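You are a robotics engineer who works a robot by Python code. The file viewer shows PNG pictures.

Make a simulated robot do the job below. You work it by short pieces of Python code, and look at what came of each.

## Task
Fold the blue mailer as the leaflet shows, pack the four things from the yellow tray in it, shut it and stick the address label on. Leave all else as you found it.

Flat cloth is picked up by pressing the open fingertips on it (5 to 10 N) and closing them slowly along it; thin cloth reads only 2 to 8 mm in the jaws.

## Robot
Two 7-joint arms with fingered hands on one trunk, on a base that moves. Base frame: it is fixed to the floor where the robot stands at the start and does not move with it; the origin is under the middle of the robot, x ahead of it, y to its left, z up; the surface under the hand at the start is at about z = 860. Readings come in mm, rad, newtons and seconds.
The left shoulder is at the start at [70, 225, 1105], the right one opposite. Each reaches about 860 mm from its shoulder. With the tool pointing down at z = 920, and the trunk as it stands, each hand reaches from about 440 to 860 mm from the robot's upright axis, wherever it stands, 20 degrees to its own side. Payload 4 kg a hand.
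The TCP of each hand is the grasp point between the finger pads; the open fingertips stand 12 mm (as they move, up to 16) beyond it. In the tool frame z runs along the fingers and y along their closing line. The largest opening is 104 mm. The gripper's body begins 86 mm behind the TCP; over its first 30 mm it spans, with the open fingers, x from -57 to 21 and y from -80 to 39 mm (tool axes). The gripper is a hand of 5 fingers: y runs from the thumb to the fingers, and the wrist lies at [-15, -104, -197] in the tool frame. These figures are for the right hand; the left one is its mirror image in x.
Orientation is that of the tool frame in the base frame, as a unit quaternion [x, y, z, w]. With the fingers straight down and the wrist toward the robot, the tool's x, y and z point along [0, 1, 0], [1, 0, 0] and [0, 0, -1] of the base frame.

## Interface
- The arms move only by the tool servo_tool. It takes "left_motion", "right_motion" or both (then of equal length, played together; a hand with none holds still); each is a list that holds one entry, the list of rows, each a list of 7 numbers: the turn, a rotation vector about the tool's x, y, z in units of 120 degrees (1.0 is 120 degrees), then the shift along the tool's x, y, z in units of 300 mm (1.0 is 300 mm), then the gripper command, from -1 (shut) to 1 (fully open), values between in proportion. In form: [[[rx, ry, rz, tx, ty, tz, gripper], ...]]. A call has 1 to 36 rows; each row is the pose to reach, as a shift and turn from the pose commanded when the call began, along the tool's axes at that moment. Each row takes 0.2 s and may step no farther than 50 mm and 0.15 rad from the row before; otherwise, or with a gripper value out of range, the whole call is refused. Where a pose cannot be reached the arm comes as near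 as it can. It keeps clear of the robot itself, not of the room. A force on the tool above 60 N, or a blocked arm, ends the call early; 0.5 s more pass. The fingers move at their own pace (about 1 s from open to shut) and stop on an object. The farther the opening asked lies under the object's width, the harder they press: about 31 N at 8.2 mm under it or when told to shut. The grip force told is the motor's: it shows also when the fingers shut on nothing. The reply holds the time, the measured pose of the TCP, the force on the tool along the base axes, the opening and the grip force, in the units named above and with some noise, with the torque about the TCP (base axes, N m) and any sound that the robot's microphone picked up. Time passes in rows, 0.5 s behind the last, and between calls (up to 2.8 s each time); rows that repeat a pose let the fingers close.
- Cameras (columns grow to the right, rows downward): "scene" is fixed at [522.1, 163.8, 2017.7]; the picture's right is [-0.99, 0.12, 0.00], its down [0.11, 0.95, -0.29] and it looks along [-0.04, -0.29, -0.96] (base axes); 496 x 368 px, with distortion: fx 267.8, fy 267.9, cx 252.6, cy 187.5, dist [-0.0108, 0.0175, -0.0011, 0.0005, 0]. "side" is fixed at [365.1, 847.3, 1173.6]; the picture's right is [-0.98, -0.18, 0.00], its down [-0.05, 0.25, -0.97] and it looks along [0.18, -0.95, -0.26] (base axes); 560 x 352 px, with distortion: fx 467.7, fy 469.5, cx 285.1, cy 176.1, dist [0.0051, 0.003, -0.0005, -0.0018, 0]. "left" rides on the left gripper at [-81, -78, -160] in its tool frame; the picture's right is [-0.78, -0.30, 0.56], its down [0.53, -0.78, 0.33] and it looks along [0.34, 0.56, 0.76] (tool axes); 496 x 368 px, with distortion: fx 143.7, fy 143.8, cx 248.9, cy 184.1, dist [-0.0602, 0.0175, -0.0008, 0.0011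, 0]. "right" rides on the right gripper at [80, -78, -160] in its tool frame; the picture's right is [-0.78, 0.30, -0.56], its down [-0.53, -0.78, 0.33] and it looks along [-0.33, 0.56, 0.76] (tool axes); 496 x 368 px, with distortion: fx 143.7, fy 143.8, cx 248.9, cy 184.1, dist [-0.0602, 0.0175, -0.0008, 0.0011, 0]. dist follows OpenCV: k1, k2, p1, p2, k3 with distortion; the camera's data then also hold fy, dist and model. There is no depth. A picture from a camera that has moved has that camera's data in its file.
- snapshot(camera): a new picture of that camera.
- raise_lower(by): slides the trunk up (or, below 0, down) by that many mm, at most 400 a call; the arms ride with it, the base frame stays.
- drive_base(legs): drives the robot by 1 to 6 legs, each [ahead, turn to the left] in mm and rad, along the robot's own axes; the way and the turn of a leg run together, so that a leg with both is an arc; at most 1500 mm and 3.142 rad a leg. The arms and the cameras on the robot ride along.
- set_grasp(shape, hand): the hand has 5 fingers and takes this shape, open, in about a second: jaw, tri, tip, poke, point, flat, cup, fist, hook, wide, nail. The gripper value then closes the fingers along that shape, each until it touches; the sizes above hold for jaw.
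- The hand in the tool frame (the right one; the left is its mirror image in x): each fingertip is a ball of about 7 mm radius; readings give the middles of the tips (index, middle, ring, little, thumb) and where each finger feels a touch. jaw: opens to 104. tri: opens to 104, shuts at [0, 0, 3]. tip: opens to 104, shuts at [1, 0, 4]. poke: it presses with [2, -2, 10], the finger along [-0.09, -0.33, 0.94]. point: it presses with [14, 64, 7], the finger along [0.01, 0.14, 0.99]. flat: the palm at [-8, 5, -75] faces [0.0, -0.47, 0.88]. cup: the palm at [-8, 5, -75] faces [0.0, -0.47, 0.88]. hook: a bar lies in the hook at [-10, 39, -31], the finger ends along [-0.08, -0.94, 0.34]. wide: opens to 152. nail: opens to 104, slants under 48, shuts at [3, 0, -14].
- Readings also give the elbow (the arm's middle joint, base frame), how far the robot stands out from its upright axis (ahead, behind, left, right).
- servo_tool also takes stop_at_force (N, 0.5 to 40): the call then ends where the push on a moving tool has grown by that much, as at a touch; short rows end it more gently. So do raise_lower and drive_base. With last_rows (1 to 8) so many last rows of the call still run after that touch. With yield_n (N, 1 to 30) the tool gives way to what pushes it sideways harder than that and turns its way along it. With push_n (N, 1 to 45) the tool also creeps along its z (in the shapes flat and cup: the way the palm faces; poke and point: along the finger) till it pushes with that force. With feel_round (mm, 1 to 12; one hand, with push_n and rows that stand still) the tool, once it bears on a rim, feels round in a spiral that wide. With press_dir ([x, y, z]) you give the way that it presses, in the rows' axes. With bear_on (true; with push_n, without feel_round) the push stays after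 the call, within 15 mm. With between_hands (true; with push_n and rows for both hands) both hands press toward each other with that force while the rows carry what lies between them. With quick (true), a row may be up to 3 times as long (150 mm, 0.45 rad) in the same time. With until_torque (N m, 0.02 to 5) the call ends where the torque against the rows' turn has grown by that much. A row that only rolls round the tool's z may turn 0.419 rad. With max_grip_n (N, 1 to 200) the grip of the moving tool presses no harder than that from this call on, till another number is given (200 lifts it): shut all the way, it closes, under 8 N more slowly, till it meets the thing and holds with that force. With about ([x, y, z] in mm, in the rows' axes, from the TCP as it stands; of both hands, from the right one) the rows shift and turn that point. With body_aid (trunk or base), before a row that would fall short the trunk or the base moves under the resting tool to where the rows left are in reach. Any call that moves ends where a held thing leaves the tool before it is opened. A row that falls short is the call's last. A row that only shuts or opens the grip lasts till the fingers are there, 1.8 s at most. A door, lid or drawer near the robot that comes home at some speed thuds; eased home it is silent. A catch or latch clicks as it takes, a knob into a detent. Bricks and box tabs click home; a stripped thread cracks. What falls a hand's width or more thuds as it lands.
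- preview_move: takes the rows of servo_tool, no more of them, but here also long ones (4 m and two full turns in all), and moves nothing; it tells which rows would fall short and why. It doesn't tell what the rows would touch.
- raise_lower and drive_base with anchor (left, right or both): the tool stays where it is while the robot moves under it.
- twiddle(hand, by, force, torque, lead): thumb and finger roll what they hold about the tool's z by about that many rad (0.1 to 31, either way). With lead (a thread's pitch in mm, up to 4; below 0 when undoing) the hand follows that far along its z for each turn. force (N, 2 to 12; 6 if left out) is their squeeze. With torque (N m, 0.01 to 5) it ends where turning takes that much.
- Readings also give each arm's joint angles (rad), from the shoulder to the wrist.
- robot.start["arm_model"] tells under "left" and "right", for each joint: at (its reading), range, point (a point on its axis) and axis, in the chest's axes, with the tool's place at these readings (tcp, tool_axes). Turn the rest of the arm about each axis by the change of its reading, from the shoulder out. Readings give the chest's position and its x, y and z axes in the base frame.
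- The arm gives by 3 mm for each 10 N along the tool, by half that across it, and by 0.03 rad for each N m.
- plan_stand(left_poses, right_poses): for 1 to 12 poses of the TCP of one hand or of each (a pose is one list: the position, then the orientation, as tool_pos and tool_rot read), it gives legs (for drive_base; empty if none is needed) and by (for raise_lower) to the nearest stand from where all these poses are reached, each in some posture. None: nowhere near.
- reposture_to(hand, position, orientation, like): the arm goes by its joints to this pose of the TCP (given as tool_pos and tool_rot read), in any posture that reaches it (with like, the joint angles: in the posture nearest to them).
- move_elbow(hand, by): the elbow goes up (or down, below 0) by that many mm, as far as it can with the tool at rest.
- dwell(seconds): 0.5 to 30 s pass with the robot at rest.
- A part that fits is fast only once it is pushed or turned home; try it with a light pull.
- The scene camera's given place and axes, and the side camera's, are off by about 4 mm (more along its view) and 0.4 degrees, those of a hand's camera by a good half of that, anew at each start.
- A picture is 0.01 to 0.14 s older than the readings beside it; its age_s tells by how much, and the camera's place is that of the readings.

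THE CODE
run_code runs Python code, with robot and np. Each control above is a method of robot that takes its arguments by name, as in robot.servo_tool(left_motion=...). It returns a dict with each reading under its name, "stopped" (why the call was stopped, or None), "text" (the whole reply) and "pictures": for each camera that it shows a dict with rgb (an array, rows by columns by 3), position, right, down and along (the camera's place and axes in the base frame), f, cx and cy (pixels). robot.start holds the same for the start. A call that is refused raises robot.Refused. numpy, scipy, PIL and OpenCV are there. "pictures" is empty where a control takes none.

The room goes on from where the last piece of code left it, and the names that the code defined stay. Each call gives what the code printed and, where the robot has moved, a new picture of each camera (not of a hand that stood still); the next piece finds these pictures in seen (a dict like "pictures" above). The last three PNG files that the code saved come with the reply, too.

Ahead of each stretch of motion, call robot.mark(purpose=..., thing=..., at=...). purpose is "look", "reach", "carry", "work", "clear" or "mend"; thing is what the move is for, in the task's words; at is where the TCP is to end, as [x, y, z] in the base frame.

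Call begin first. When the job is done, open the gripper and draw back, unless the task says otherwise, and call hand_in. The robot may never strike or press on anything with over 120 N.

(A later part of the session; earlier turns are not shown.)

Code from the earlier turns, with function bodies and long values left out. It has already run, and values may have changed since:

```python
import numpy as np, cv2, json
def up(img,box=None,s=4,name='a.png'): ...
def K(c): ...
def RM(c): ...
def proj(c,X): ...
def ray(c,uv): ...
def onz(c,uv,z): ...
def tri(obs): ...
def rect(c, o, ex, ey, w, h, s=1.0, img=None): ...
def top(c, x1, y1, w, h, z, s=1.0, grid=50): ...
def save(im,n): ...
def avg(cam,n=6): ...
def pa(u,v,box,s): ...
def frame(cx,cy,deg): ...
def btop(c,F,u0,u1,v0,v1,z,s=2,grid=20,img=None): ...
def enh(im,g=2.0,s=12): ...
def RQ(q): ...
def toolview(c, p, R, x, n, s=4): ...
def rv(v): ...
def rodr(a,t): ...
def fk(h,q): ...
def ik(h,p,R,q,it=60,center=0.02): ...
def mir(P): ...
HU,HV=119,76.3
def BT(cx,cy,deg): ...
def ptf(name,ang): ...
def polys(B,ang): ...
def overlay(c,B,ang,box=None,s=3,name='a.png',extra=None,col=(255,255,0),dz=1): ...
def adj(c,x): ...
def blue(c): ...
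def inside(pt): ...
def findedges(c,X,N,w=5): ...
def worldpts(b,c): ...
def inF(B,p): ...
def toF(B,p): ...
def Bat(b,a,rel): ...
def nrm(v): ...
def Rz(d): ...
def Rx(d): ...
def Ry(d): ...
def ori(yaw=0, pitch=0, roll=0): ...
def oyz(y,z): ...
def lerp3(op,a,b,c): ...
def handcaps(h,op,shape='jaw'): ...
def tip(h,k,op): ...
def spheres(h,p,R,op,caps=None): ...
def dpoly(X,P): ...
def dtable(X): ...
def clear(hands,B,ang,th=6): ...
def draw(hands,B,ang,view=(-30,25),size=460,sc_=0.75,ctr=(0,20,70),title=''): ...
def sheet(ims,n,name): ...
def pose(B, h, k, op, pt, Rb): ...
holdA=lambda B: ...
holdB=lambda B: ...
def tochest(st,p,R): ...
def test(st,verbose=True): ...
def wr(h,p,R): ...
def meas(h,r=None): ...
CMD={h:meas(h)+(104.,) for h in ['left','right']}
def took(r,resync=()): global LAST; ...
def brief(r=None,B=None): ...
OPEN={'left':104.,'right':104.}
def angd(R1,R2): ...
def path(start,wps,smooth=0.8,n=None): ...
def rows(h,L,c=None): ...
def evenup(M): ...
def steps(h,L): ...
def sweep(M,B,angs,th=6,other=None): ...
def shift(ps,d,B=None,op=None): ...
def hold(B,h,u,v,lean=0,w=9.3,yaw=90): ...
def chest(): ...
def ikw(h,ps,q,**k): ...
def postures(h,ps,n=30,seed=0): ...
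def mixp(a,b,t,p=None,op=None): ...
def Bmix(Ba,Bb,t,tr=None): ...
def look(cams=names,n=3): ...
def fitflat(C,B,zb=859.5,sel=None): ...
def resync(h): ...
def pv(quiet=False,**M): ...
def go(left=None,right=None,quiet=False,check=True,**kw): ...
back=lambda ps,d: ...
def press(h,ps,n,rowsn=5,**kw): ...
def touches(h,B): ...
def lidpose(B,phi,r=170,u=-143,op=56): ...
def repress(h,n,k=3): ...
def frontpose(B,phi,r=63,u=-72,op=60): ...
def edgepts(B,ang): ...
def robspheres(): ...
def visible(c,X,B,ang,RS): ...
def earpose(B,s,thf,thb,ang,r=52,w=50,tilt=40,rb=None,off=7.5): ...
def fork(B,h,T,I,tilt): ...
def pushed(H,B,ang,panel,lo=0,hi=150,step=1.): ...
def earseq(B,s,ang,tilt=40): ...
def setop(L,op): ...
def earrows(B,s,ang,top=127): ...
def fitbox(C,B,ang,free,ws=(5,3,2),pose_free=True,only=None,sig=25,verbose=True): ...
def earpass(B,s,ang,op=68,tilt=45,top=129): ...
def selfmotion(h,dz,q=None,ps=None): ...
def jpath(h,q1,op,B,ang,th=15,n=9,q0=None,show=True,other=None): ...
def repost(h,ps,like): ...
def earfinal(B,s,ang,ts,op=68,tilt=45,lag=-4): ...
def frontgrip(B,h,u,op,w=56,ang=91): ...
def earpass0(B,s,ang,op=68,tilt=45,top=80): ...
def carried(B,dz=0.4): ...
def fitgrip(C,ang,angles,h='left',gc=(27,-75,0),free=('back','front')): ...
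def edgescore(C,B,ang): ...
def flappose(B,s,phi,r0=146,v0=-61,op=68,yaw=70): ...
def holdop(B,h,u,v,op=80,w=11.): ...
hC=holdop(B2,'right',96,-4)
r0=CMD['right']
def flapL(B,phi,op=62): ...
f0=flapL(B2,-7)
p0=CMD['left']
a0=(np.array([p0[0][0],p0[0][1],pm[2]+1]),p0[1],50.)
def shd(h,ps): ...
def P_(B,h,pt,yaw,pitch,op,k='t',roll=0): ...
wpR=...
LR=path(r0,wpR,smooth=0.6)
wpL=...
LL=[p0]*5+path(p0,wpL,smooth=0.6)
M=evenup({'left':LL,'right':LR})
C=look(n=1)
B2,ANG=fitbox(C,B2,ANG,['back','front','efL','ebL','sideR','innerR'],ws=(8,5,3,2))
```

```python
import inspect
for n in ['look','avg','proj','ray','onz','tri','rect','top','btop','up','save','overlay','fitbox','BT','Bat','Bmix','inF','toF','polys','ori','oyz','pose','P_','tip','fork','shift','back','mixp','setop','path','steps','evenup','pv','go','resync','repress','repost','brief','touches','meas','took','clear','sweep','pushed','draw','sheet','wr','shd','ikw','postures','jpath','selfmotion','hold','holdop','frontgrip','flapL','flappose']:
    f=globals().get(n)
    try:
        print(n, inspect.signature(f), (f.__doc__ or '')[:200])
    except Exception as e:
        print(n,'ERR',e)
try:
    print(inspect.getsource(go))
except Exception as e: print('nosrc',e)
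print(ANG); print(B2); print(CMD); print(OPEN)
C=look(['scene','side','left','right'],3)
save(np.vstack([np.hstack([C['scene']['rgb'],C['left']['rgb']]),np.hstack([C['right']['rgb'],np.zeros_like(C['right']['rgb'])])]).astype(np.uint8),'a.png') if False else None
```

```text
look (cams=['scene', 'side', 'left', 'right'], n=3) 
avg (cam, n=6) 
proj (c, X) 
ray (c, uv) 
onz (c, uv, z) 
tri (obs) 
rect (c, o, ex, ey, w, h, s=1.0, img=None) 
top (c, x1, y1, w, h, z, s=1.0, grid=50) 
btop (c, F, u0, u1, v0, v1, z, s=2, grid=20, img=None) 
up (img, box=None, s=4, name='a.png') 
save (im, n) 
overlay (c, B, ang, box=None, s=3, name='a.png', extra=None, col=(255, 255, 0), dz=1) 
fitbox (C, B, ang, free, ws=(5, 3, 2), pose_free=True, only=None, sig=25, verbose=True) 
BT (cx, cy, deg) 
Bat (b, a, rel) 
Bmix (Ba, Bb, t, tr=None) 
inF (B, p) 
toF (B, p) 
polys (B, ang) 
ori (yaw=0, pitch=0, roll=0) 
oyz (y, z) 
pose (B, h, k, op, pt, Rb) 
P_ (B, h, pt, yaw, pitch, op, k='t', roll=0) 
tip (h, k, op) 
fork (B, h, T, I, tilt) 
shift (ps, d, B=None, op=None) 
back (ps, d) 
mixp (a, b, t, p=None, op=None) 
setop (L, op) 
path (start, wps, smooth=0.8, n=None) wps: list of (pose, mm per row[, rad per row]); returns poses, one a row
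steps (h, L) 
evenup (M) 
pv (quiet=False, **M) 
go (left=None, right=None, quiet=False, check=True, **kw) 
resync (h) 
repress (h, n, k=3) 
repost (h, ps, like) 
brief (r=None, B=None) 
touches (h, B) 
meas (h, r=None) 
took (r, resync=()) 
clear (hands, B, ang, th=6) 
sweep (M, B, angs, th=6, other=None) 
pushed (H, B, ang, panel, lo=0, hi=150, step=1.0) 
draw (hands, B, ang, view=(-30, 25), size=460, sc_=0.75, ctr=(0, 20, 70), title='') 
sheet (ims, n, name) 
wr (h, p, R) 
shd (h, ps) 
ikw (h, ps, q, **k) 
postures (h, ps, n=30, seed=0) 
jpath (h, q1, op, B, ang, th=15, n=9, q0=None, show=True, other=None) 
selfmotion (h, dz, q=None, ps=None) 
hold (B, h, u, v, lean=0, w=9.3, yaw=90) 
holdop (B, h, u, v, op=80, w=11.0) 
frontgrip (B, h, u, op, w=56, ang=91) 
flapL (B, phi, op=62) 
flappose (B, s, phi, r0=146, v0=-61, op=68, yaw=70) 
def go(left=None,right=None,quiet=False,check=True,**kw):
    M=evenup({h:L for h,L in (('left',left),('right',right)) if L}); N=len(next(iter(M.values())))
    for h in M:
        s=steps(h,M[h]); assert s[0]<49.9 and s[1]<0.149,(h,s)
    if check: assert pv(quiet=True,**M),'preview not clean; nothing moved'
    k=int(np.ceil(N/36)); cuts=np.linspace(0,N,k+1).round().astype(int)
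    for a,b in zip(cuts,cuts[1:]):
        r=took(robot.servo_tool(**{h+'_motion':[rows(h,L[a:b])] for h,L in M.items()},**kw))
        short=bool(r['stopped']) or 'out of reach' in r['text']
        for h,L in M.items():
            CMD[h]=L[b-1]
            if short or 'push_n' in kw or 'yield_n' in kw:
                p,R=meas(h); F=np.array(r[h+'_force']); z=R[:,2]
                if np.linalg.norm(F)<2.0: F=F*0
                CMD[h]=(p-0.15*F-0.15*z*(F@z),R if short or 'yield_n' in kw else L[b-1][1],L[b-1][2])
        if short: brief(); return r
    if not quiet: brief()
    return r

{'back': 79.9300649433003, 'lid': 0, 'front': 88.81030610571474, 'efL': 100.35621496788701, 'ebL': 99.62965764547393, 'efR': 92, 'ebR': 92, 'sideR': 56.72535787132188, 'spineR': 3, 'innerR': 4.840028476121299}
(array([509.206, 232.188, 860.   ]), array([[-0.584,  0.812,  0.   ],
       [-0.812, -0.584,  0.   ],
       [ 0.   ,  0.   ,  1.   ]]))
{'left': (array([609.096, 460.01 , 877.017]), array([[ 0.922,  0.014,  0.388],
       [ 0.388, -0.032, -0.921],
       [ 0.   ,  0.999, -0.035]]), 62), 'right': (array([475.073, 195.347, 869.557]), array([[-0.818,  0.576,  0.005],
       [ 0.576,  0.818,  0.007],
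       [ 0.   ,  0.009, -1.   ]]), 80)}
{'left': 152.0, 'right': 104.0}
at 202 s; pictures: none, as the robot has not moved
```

```python
C=look(['scene','side','left','right'],3)
print(C['scene'].keys())
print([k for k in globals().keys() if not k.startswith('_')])
a=dict(ANG)
overlay(C['scene'],B2,a,None,2,'a.png')
overlay(C['side'],B2,a,None,2,'b.png')
overlay(C['left'],B2,a,None,2,'c.png')
```

```text
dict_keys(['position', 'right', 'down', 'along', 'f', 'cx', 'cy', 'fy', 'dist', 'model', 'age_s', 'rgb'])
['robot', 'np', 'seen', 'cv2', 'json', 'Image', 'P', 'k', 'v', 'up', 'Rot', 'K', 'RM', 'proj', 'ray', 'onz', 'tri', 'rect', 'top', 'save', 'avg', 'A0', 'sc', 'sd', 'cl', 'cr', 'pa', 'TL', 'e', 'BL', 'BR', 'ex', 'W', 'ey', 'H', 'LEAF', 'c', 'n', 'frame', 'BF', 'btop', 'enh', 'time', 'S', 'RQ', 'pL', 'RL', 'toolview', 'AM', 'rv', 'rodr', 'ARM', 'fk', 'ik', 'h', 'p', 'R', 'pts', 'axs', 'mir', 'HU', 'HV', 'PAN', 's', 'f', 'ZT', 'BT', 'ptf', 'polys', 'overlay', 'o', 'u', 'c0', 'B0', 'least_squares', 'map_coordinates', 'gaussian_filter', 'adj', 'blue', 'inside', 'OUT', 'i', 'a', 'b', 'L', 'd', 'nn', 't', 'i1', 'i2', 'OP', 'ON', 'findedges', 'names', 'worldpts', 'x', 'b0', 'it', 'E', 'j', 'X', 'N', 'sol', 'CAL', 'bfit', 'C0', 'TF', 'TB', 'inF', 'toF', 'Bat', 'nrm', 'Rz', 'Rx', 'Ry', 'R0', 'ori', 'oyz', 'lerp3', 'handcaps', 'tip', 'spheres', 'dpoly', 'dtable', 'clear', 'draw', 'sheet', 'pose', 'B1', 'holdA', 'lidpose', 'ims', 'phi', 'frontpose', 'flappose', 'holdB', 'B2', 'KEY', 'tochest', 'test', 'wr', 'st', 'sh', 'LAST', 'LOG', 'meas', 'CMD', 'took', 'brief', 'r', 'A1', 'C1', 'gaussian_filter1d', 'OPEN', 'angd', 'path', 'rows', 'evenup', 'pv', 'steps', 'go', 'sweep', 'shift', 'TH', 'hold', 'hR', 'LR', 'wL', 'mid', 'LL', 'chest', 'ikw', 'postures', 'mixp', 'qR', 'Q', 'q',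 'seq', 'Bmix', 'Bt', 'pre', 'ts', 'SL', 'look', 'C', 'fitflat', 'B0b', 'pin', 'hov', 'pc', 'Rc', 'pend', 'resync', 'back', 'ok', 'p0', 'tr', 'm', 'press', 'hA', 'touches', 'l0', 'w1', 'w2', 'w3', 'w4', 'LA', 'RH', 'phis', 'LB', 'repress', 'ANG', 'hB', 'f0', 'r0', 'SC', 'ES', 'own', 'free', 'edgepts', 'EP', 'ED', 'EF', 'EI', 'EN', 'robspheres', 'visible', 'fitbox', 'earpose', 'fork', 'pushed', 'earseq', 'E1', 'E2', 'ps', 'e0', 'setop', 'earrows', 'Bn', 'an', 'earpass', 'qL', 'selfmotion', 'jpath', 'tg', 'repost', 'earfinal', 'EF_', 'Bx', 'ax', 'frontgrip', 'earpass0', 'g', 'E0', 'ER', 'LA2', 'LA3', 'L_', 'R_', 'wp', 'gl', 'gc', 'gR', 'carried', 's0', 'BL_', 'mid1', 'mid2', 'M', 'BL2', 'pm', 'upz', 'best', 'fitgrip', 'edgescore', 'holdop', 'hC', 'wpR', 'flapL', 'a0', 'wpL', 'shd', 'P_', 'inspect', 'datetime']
at 202 s; pictures: a.png, b.png, c.png
```

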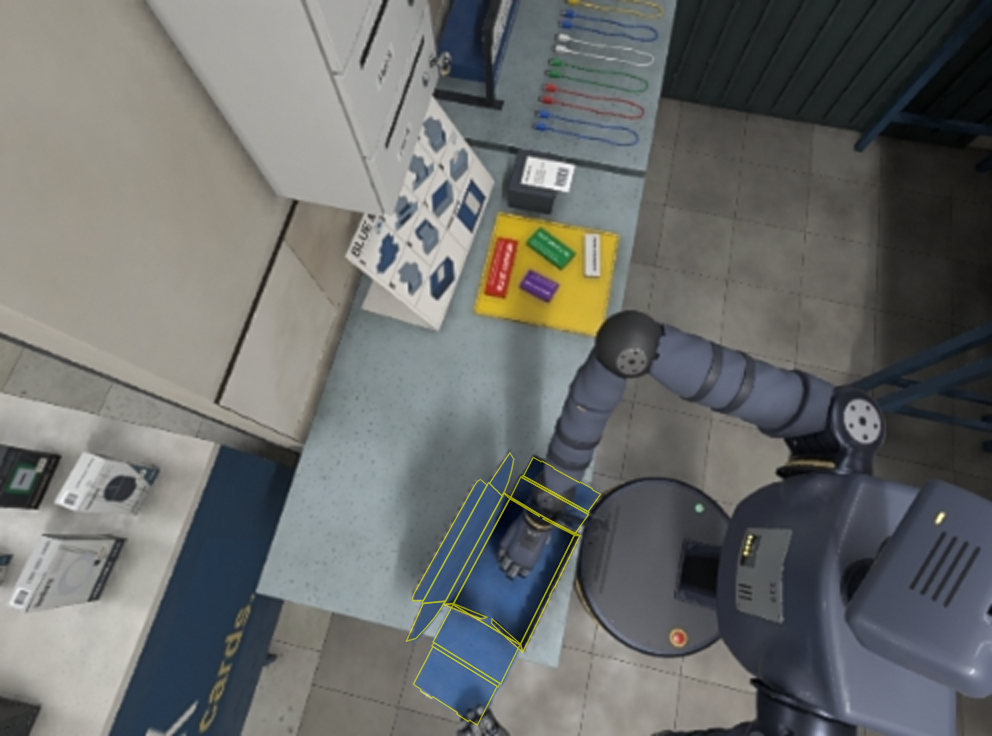

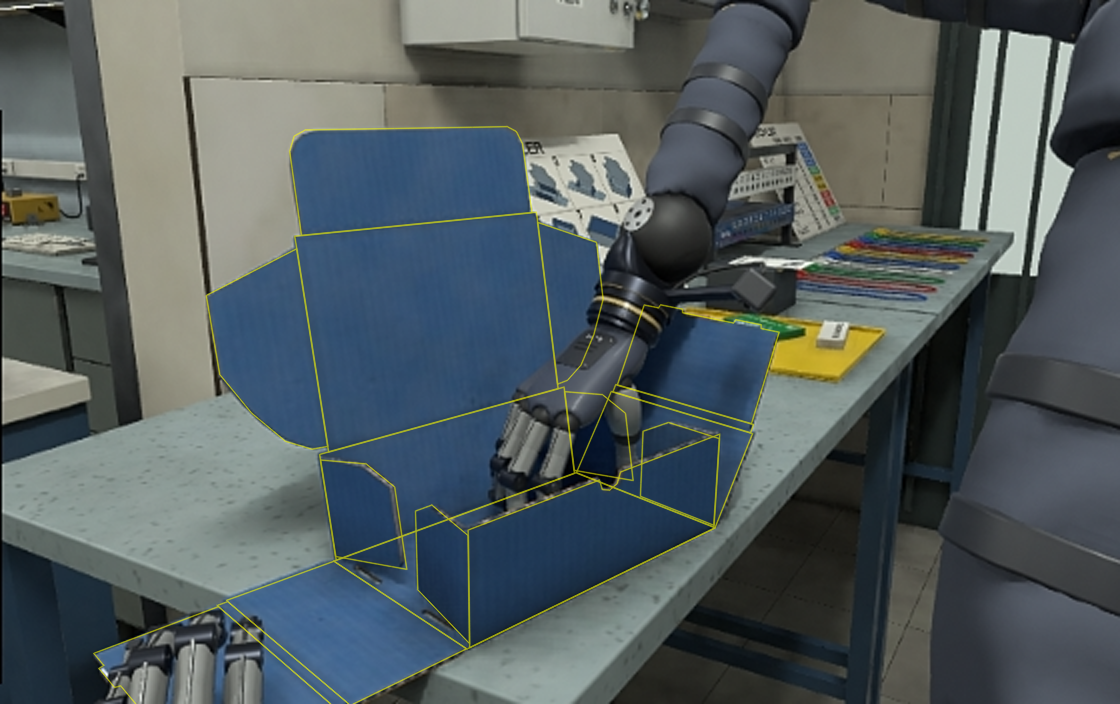

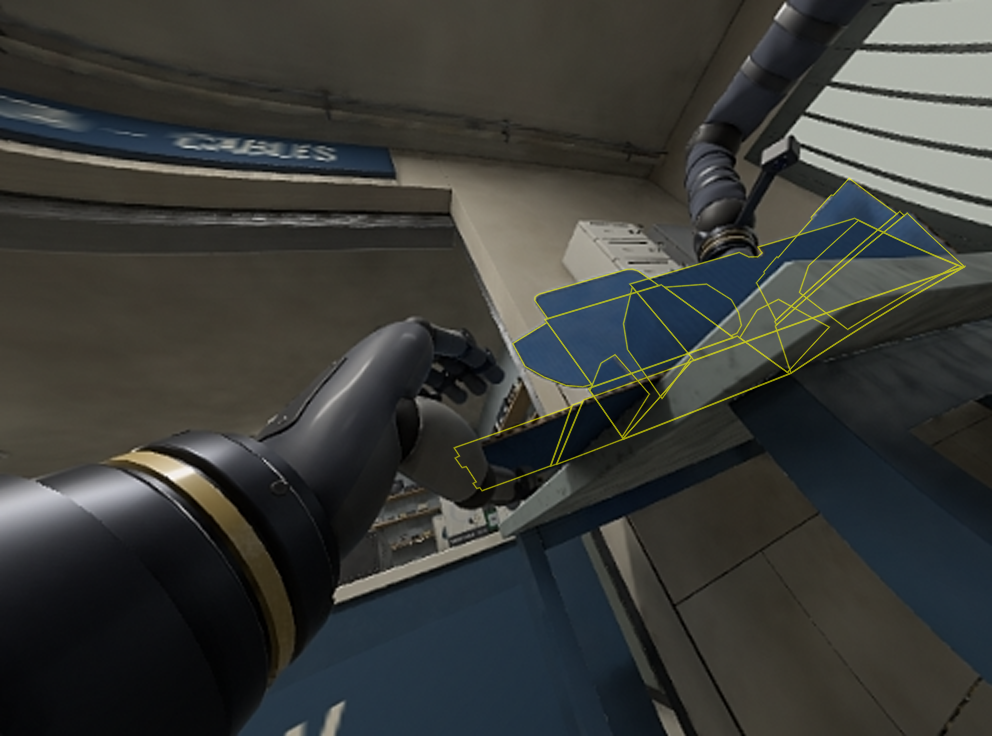

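```python
def flapL2(B,phi,op=62):
    Rb=ori(np.interp(phi,[0,30,90],[-32,-45,-68]),np.interp(phi,[-20,0,50,90],[88,88,88,98]))
    return pose(B,'left','t',op,np.array([-HU,0,1])+Ry(phi)@np.array([-128,np.interp(phi,[0,90],[-48,-14]),-np.interp(phi,[0,90],[7.5,10.5])]),Rb)
phis=list(np.r_[-3,1,np.arange(6,91,7.)])
LA=[flapL2(B2,p) for p in phis]
LB=[P_(B2,'left',(-130,-12,w),-68,pt,62) for w,pt in [(116,99),(100,100),(84,100),(70,99),(62,96)]]
print(steps('left',LA+LB),[round(shd('left',p)) for p in LA+LB])
angs=[{**ANG,'sideL':max(p,0),'innerL':0} for p in phis]+[{**ANG,'sideL':89,'innerL':4,'spineL':2}]*len(LB)
sweep({'left':LA+LB},B2,angs,th=8)
pv(left=LA+LB)
def rollp(B,h,T,F,v=-10,yaw=90):
    s=-1 if h=='left' else 1   # T,F as (|u|,w)
    d=np.array([T[0]-F[0],F[1]-T[1]]); op=np.linalg.norm(d)-15; pitch=np.degrees(np.arctan2(d[1],d[0]))
    return P_(B,h,(s*T[0],v,T[1]),s*yaw,pitch,op)
LC=[P_(B2,'left',(-np.interp(p,[30,90],[128,130]),-10,np.interp(p,[25,90],[56,60])),np.interp(p,[55,96],[-90,-68]),p,62) for p in np.arange(90,23,-6.)]
pv(left=LA+LB+LC); print(steps('left',LA+LB+LC),[round(shd('left',p)) for p in LC])
ims=[draw({'left':ps,'right':CMD['right']},B2,a,view=(0,3),ctr=(-110,0,90),sc_=0.9,size=400) for ps,a in [(LA[4],angs[4]),(LA[9],angs[9]),(LA[-1],angs[len(LA)-1]),(LB[-1],angs[-1]),(LC[5],{**ANG,'sideL':90,'spineL':20,'innerL':22}),(LC[-1],{**ANG,'sideL':90,'spineL':45,'innerL':45})]]
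sheet(ims,3,'a.png')
```

```text
(np.float64(16.1673800152696), np.float64(0.05591109340879245)) [594, 588, 586, 582, 578, 574, 569, 563, 558, 555, 553, 552, 551, 551, 553, 564, 576, 586, 594, 594]
0 ['l.t1-innerL 5']
1 ['l.t1-innerL -1']
2 ['l.t2-innerL -1']
3 ['l.t2-innerL -1']
4 ['l.t2-innerL -0']
5 ['l.t2-innerL -0']
6 ['l.t2-innerL 0']
7 ['l.t2-innerL 0']
8 ['l.t2-innerL 1']
9 ['l.t2-innerL 1']
10 ['l.t2-innerL 1']
11 ['l.t2-innerL 1']
12 ['l.t2-innerL 2']
13 ['l.t2-innerL 2']
14 ['l.t2-innerL 2']
15 ['l.t2-innerL 4']
16 ['l.t2-innerL 2']
17 ['l.t2-sideL 2', 'l.t2-spineL 1', 'l.t2-innerL 1']
18 ['l.t2-sideL 1', 'l.t2-spineL 5']
19 ['l.t2-sideL 1']
20 rows; ['every row is in reach']
32 rows; ['every row is in reach']
(np.float64(16.1673800152696), np.float64(0.11883088564913728)) [592, 589, 585, 582, 578, 573, 567, 554, 541, 528, 515, 502]
at 202 s; pictures: scene, side, a.png
```

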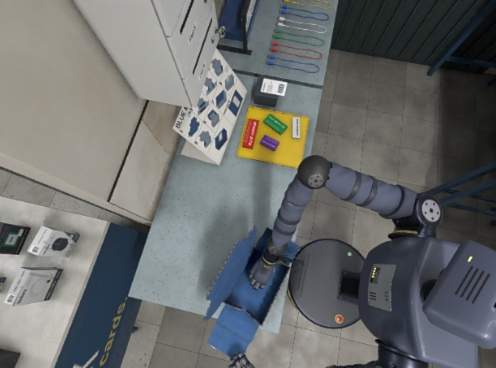

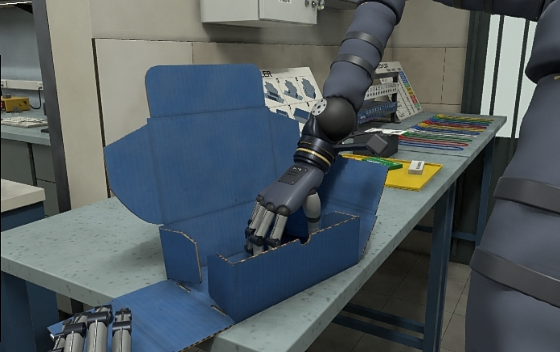

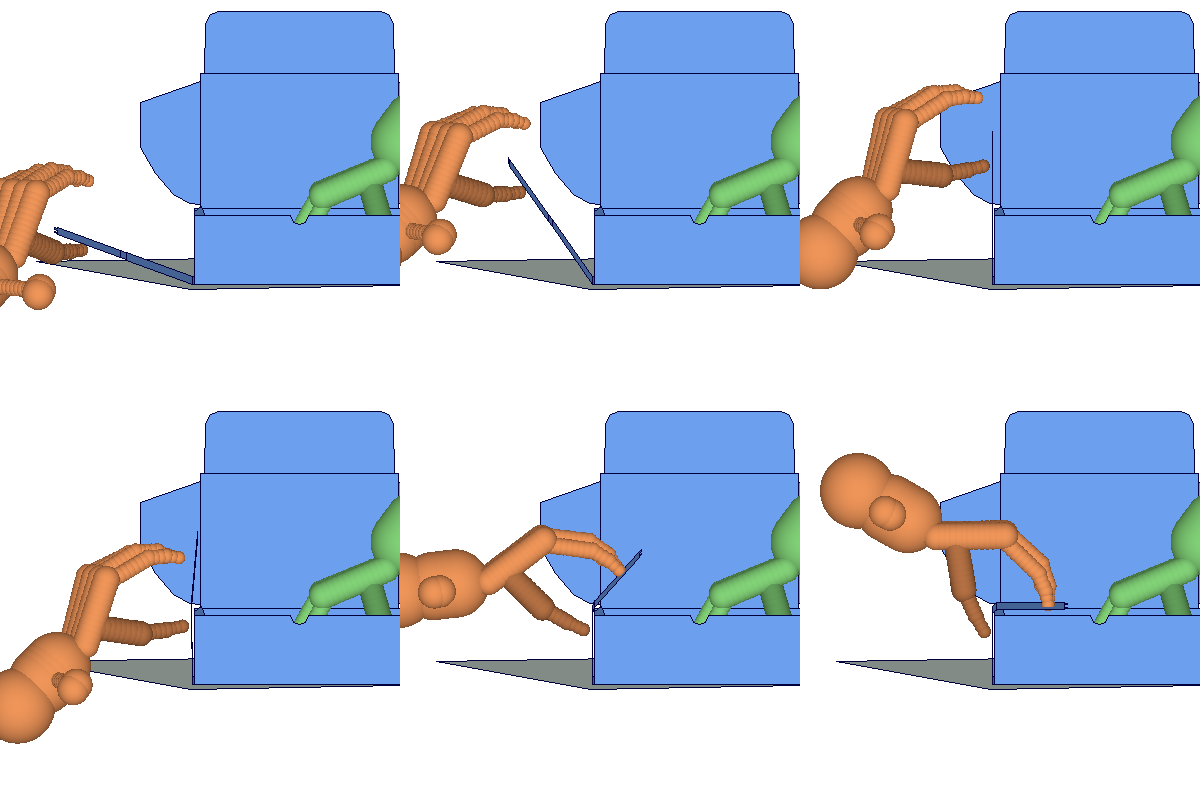

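```python
robot.mark(purpose='work',thing='left side wall of the blue mailer',at=LB[-1][0].round().tolist())
r=go(left=LA+LB)
touches('left',B2); touches('right',B2)
C=look(['scene','side','left','right'],3)
Bn,an=fitbox(C,B2,{**ANG,'sideL':89,'innerL':3,'spineL':2},['sideL','innerL','back','front'])
overlay(C['side'],Bn,an,(60,40,460,352),3,'a.png'); overlay(C['left'],Bn,an,None,2,'b.png')
```

```text
t 206.8 stopped: None
  left pos [576.1 352.3 959.5] err [-0.8  1.3 -1. ] 0.3deg F [0.5, 0.8, 0.1] T [0.02, 0.0, 0.0] w 60.4 gf 0.1 q [ 0.32  0.28  0.23  0.9   2.48 -1.92 -1.65]
  right pos [477.7 195.8 874.6] err [2.6 0.5 5. ] 0.2deg F [0.6, 1.0, 14.3] T [-0.05, 0.06, 0.01] w 77.6 gf 1.0 q [ 1.85  0.08 -2.48  1.78  0.46 -0.08  1.41]
  > left_touch: [-, -, -, -, [-2.7, -44.2, 12.0]]
  > right_still pressing with: 15
  > right_touch: [-, [-9.3, 45.9, 10.7], -, -, [3.7, -51.7, 10.9]]
  > left joints allow a turn about the tool's z of: [0.175, -4.712]
left touch in box: [None, None, None, None, [-120.2, -12.0, 56.8]]
left tips in box: [[-134.0, -21.3, 138.1], [-141.3, -5.5, 137.0], [-151.0, 9.0, 137.2], [-168.1, 17.8, 139.6], [-130.2, -12.2, 59.6]]
right touch in box: [None, [1.9, 4.6, 4.2], None, None, [99.6, -7.6, 3.4]]
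right tips in box: [[2.4, -10.4, 11.4], [2.8, 6.2, 12.2], [0.5, 21.8, 14.9], [-0.5, 38.3, 29.5], [94.4, -3.8, 10.9]]
{'scene': 379, 'side': 397, 'left': 0, 'right': 293} pose [509.7 233.1 -35.7] {'sideL': 94.0, 'innerL': -12.0, 'back': 80.2, 'front': 91.5} med 0.66
at 207 s; pictures: scene, left, side, a.png, b.png
```

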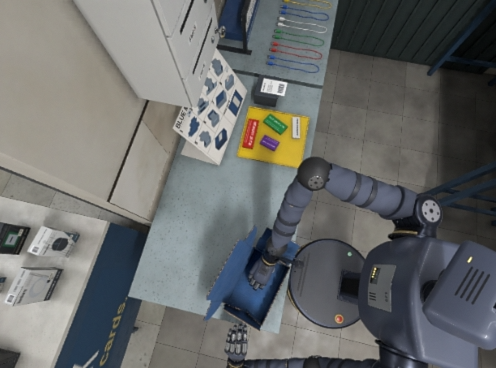

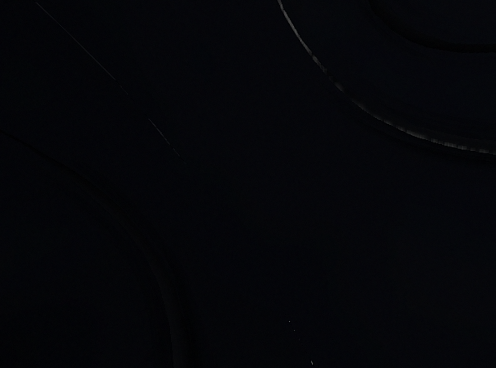

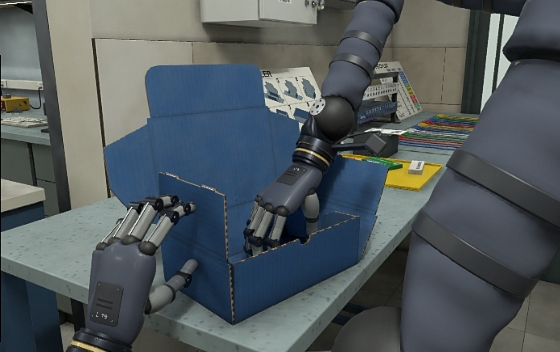

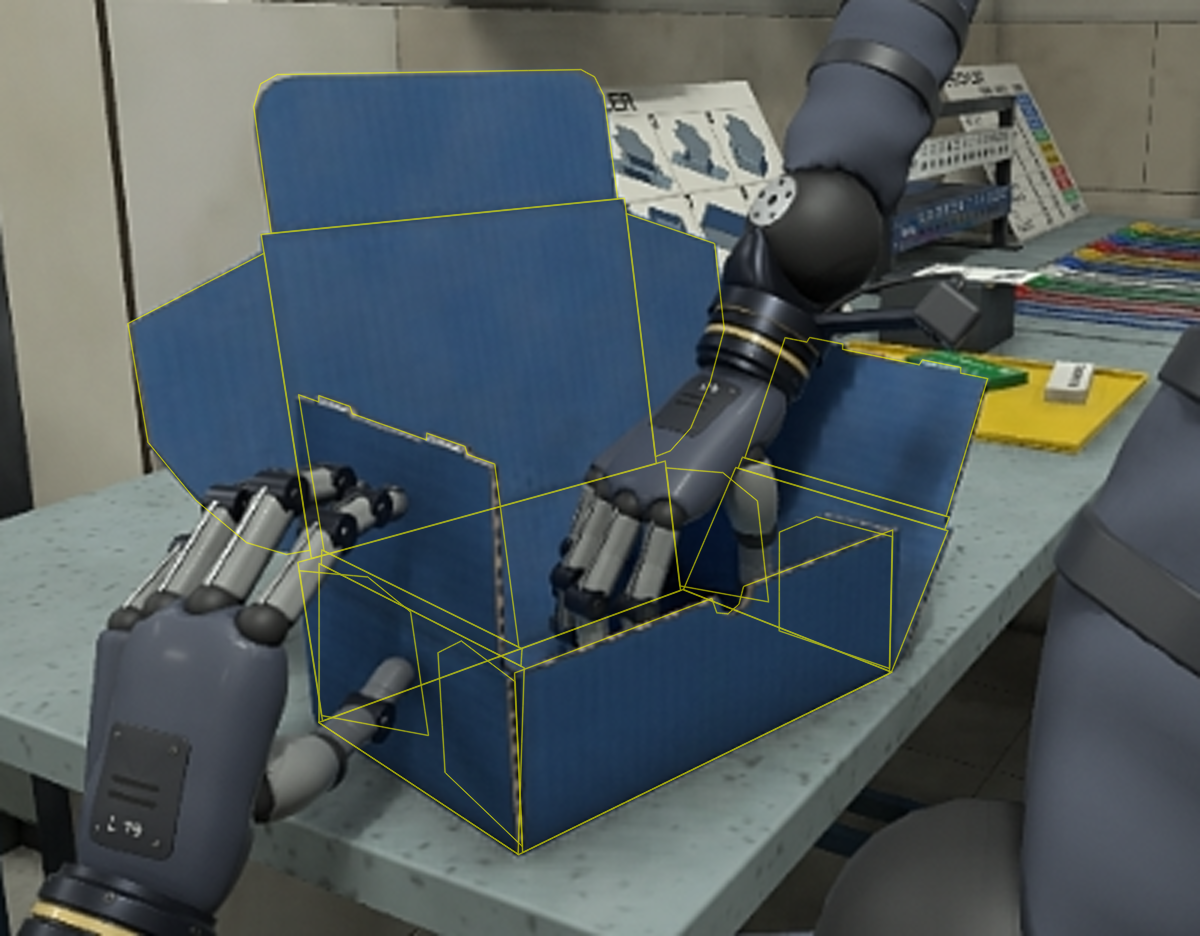

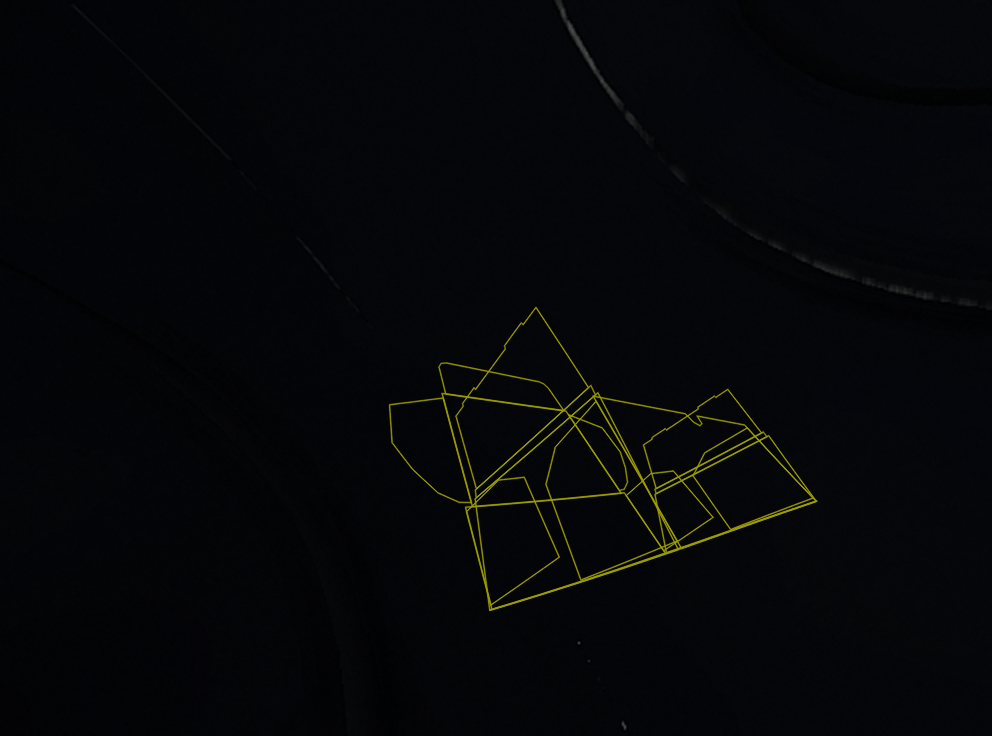

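```python
LC=[P_(B2,'left',(-np.interp(p,[30,90],[127.5,129.5]),-10,np.interp(p,[15,25,90],[52,57,62])),np.interp(p,[55,96],[-90,-68]),p,62) for p in np.r_[np.arange(91,20,-6.),16]]
print(steps('left',LC))
robot.mark(purpose='work',thing='left inner side wall of the blue mailer',at=LC[-1][0].round().tolist())
r=go(left=LC)
touches('left',B2); touches('right',B2)
C=look(['scene','side','left','right'],3)
Bn,an=fitbox(C,B2,{**ANG,'sideL':89,'innerL':50,'spineL':50},['sideL','spineL','innerL','back','front'])
overlay(C['side'],Bn,an,(60,40,460,352),3,'a.png'); overlay(C['left'],Bn,an,None,2,'b.png'); overlay(C['right'],Bn,an,None,2,'c.png')
```

```text
(np.float64(10.404121513649464), np.float64(0.15707963267948968))
Traceback (most recent call last):
  File "code73", line 4, in <module>
    r=go(left=LC)
  File "code24", line 13, in go
    s=steps(h,M[h]); assert s[0]<49.9 and s[1]<0.149,(h,s)
                            ^^^^^^^^^^^^^^^^^^^^^^^^
AssertionError: ('left', (np.float64(10.404121513649464), np.float64(0.15707963267948968)))
at 207 s; pictures: none, as the robot has not moved
```

```python
LC=[P_(B2,'left',(-np.interp(p,[30,90],[127.5,129.5]),-10,np.interp(p,[15,25,90],[52,57,62])),np.interp(p,[55,96],[-90,-68]),p,62) for p in np.linspace(91,16,14)]
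print(steps('left',LC))
robot.mark(purpose='work',thing='left inner side wall of the blue mailer',at=LC[-1][0].round().tolist())
r=go(left=LC)
touches('left',B2); touches('right',B2)
C=look(['scene','side','left','right'],3)
Bn,an=fitbox(C,B2,{**ANG,'sideL':89,'innerL':50,'spineL':50},['sideL','spineL','innerL','back','front'])
overlay(C['side'],Bn,an,(60,40,460,352),3,'a.png'); overlay(C['left'],Bn,an,None,2,'b.png'); overlay(C['right'],Bn,an,None,2,'c.png')
```

```text
(np.float64(6.690526809308738), np.float64(0.11426134809374207))
t 210.0 stopped: None
  left pos [554.  311.1 925.8] err [-0.  -0.5  0.2] 0.5deg F [-0.7, 0.7, 3.1] T [-0.13, 0.05, -0.07] w 62.6 gf 0.1 q [ 0.55  0.68 -0.41  1.54  1.74 -1.66 -1.33]
  right pos [477.5 195.6 874.6] err [2.4 0.3 5. ] 0.2deg F [1.4, 1.2, 14.7] T [-0.11, 0.0, -0.01] w 78.0 gf 1.4 q [ 1.85  0.07 -2.48  1.77  0.46 -0.08  1.41]
  > left_touch: [-, [10.7, 38.7, 12.2], -, -, -]
  > right_still pressing with: 15
  > right_touch: [-, [-9.2, 46.3, 10.8], -, -, [4.0, -50.7, 10.6]]
  > left joints allow a turn about the tool's z of: [1.92, -2.618]
left touch in box: [None, [-49.6, 0.9, 65.0], None, None, None]
left tips in box: [[-52.1, -15.8, 72.3], [-51.2, 0.8, 73.2], [-53.8, 18.7, 76.5], [-53.6, 33.2, 89.4], [-127.6, -9.4, 52.8]]
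right touch in box: [None, [1.8, 4.5, 4.1], None, None, [98.9, -8.0, 3.7]]
right tips in box: [[2.6, -10.4, 11.4], [3.1, 6.2, 12.2], [0.8, 21.8, 14.9], [-0.2, 38.2, 29.5], [94.7, -3.8, 10.9]]
{'scene': 321, 'side': 93, 'left': 289, 'right': 237} pose [509.1 232.  -35.4] {'sideL': 89.1, 'spineL': 35.0, 'innerL': 61.1, 'back': 81.0, 'front': 91.7} med 0.72
at 210 s; pictures: scene, left, side, a.png, b.png, c.png
```

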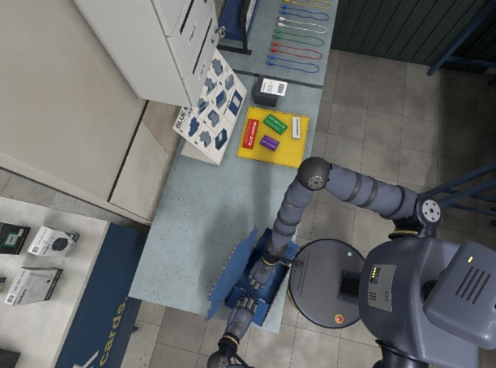

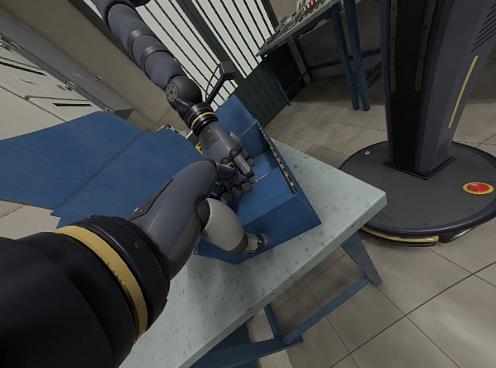

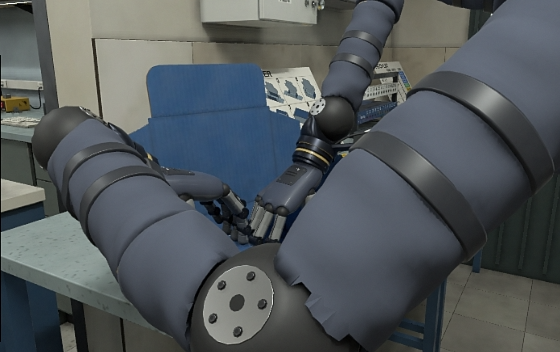

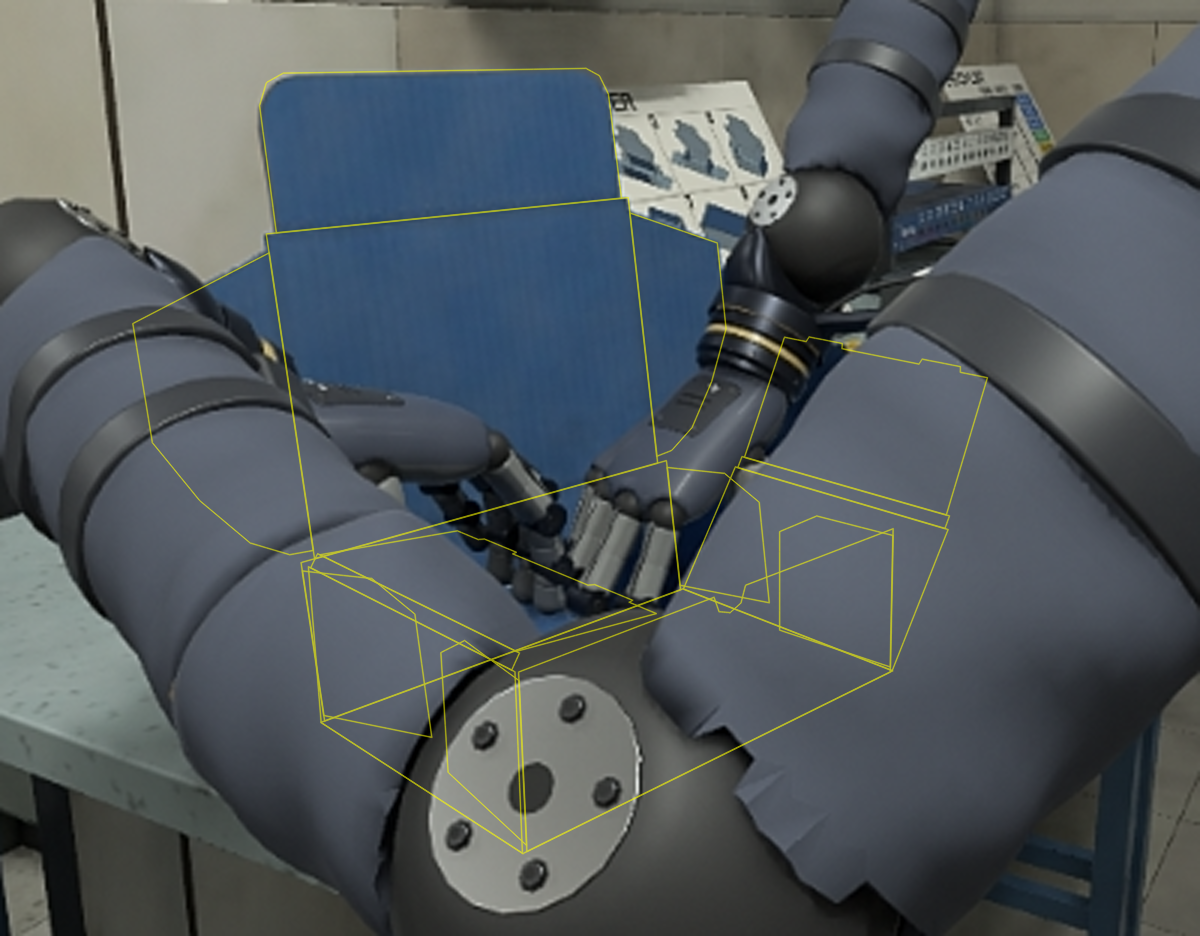

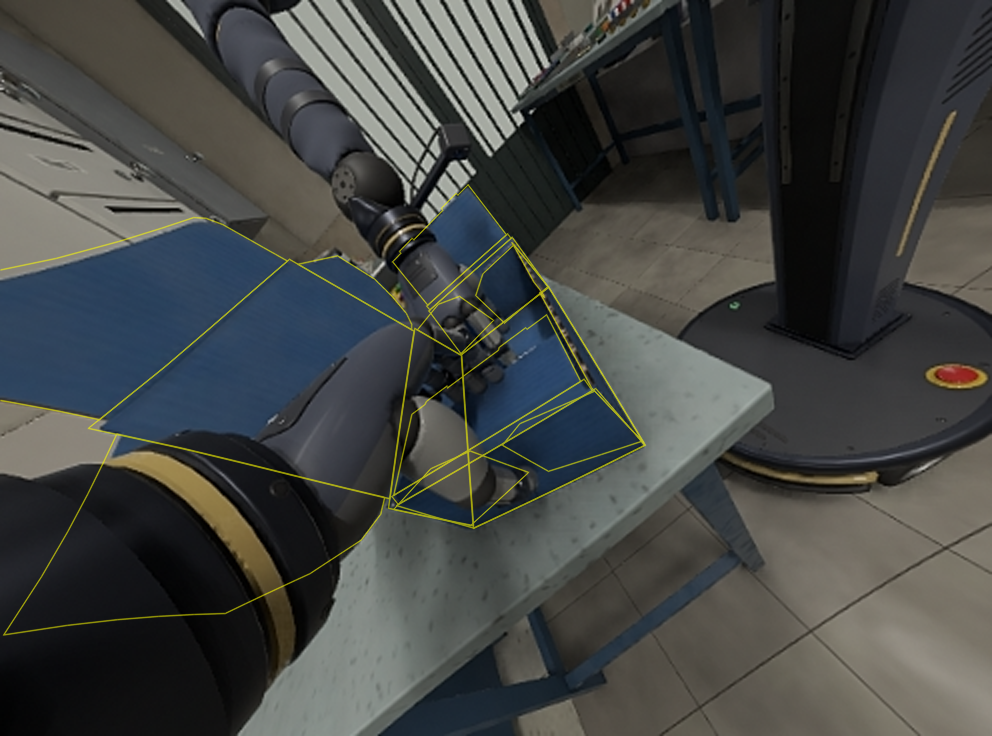

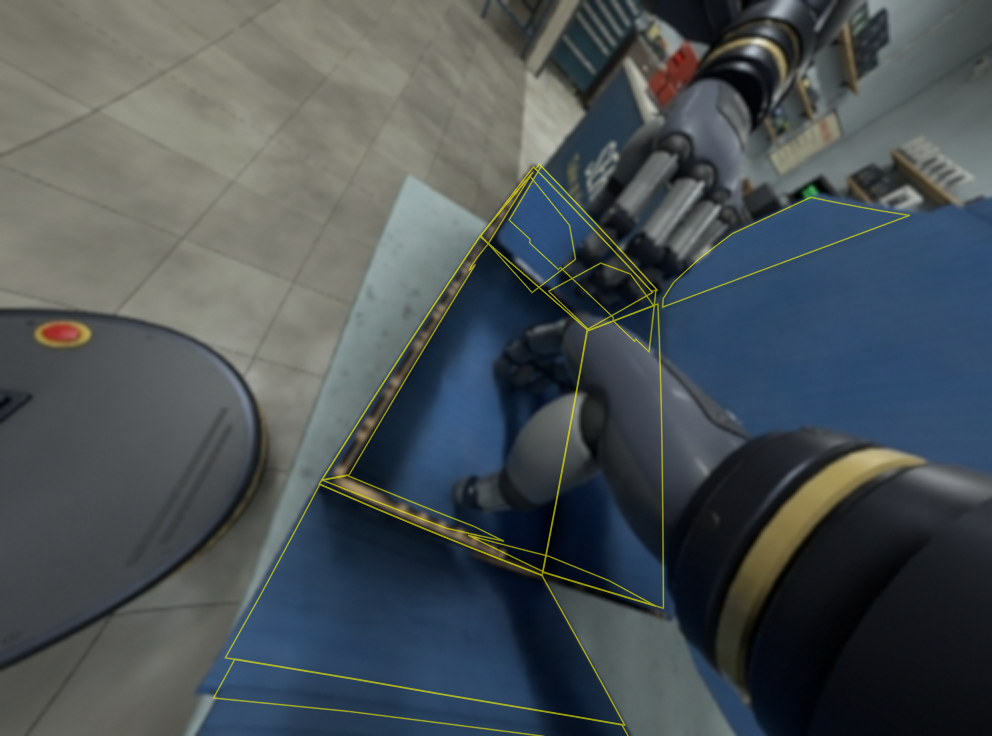

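```python
def rollrow(B,h,al,v=-10):
    A=[15,30,45,60,75,90]
    F=(np.interp(al,A,[52,60.5,69.8,80.6,91.4,104]),np.interp(al,A,[73,60,49.2,38.8,32.7,29]))
    T=(127.3,np.interp(al,A,[52,46,40,34,30,29]))
    return rollp(B,h,T,F,v)
LD=[rollrow(B2,'left',a) for a in [22,29,36,43,50,57]]
print(steps('left',LD),[round(p[2]) for p in LD])
print(clear({'left':rollrow(B2,'left',90)},B2,{**ANG,'sideL':90,'spineL':90,'innerL':90,'efL':90,'ebL':90},8))
robot.mark(purpose='work',thing='left inner side wall of the blue mailer',at=LD[-1][0].round().tolist())
r=go(left=LD)
touches('left',B2)
```

```text
(np.float64(5.119358567967381), np.float64(0.03559385804485495)) [59, 54, 49, 45, 39, 34]
['l.t2-efL 2', 'l.r2-ebL 6', 'l.t2-sideL -0', 'l.i2-innerL -0']
t 211.6 stopped: None
  left pos [560.5 322.  899.5] err [-0.5  0.6 -1.3] 0.2deg F [-0.7, -1.9, 2.7] T [-0.02, 0.04, 0.0] w 40.0 gf 5.1 q [ 0.56  0.69 -0.48  1.58  1.6  -1.64 -1.31]
  right pos [477.5 195.4 874.6] err [2.4 0.1 5. ] 0.2deg F [0.6, 3.0, 15.4] T [-0.02, -0.01, -0.02] w 78.0 gf 0.4 q [ 1.85  0.07 -2.48  1.77  0.46 -0.08  1.41]
  > left_touch: [[-5.6, 23.0, 5.9], [11.1, 23.0, 7.2], -, -, [-0.2, -18.5, 3.0]]
  > right_still pressing with: 15
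  > right_touch: [-, [-9.2, 46.1, 12.4], -, -, [4.5, -50.3, 10.8]]
  > left joints allow a turn about the tool's z of: [2.094, -2.618]
left touch in box: [[-79.3, -16.4, 36.2], [-79.2, 0.3, 35.0], None, None, [-120.9, -10.9, 34.4]]
left tips in box: [[-74.5, -16.1, 37.9], [-73.9, -0.5, 38.7], [-75.8, 16.8, 42.9], [-79.5, 32.5, 54.4], [-125.9, -10.6, 33.3]]
at 212 s; pictures: scene, left, side
```

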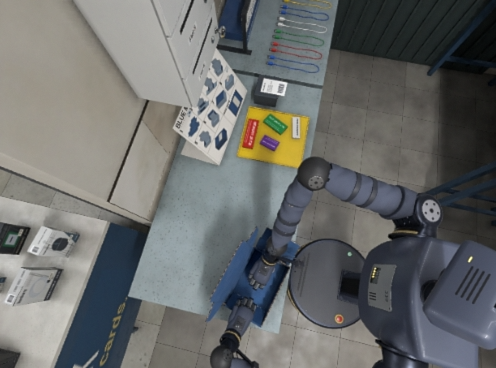

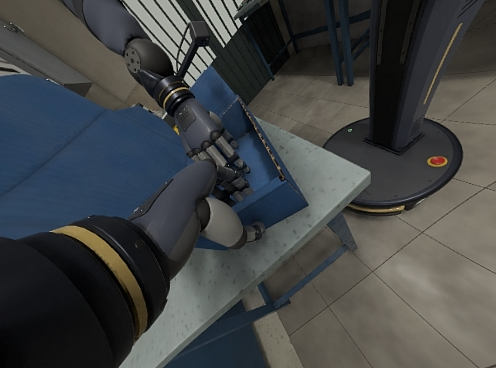

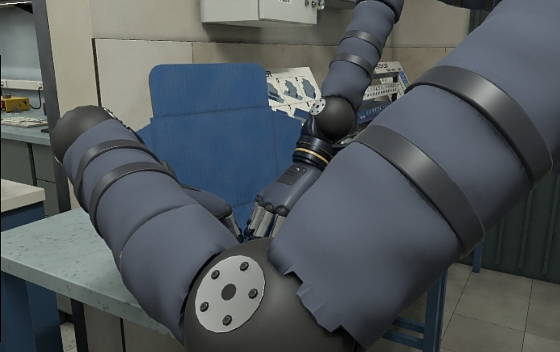

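```python
LD=[rollrow(B2,'left',a) for a in [64,71,78,84,90]]
LD=[shift(p,(1.0,0,0),B2) for p in LD]
LD+=setop([LD[-1]]*4,0)
robot.mark(purpose='work',thing='left inner side wall of the blue mailer',at=LD[-1][0].round().tolist())
r=go(left=LD,max_grip_n=25)
touches('left',B2)
```

```text
t 218.5 stopped: None
  left pos [562.5 327.3 896.8] err [-5.2 -3.4  4.9] 1.2deg F [-5.7, -6.5, 12.1] T [-0.26, 0.15, -0.09] w 38.3 gf 5.0 q [ 0.59  0.7  -0.52  1.61  1.52 -1.64 -1.28]
  right pos [477.2 194.5 874.6] err [ 2.1 -0.8  5. ] 0.3deg F [1.2, 1.3, 15.8] T [-0.11, 0.07, -0.02] w 78.0 gf 0.2 q [ 1.85  0.07 -2.48  1.77  0.46 -0.08  1.41]
  > left_mean force: [-5.83, -6.73, 12.08]
  > left_touch: [[-5.2, 25.6, 5.8], [10.5, 25.1, 5.6], [28.1, 23.6, 2.6], -, -]
  > right_mean force: [1.3, 1.77, 15.27]
  > right_still pressing with: 15
  > right_touch: [-, [-8.7, 46.7, 11.5], -, -, [3.7, -49.8, 10.6]]
  > left joints allow a turn about the tool's z of: [2.269, -2.967]
left touch in box: [[-82.7, -17.7, 31.4], [-83.0, -2.0, 31.7], [-84.4, 15.6, 34.8], None, None]
left tips in box: [[-79.5, -18.4, 33.4], [-79.5, -2.2, 33.2], [-80.9, 15.1, 37.6], [-83.3, 30.8, 49.5], [-130.2, -12.9, 32.9]]
at 219 s; pictures: scene, left, side
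```

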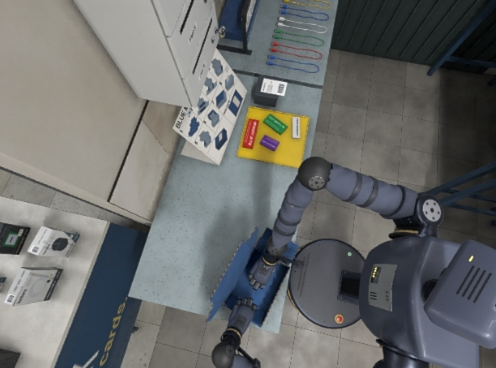

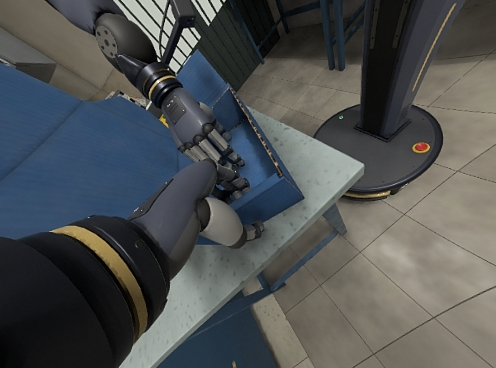

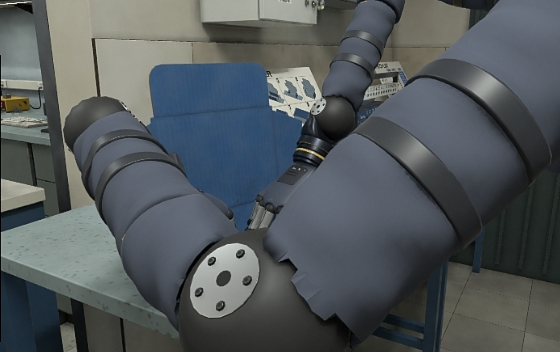

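```python
C=look(['scene','side','left','right'],6)
Bn,an=fitbox(C,B2,{**ANG,'sideL':89,'innerL':75,'spineL':72},['sideL','spineL','innerL','back','front'])
def enh2(img,g=0.6): return (255*np.clip(img/200.,0,1)**g).astype(np.uint8)
up(enh2(C['left']['rgb']),(180,130,330,260),7,'a.png'); up(enh2(C['right']['rgb']),(220,70,380,210),7,'b.png'); up(enh2(C['scene']['rgb']),(195,235,305,345),8,'c.png')
```

```text
{'scene': 305, 'side': 71, 'left': 258, 'right': 229} pose [510.1 232.  -35.6] {'sideL': 88.0, 'spineL': 57.0, 'innerL': 81.4, 'back': 80.0, 'front': 91.4} med 0.78
at 234 s; pictures: a.png, b.png, c.png
```

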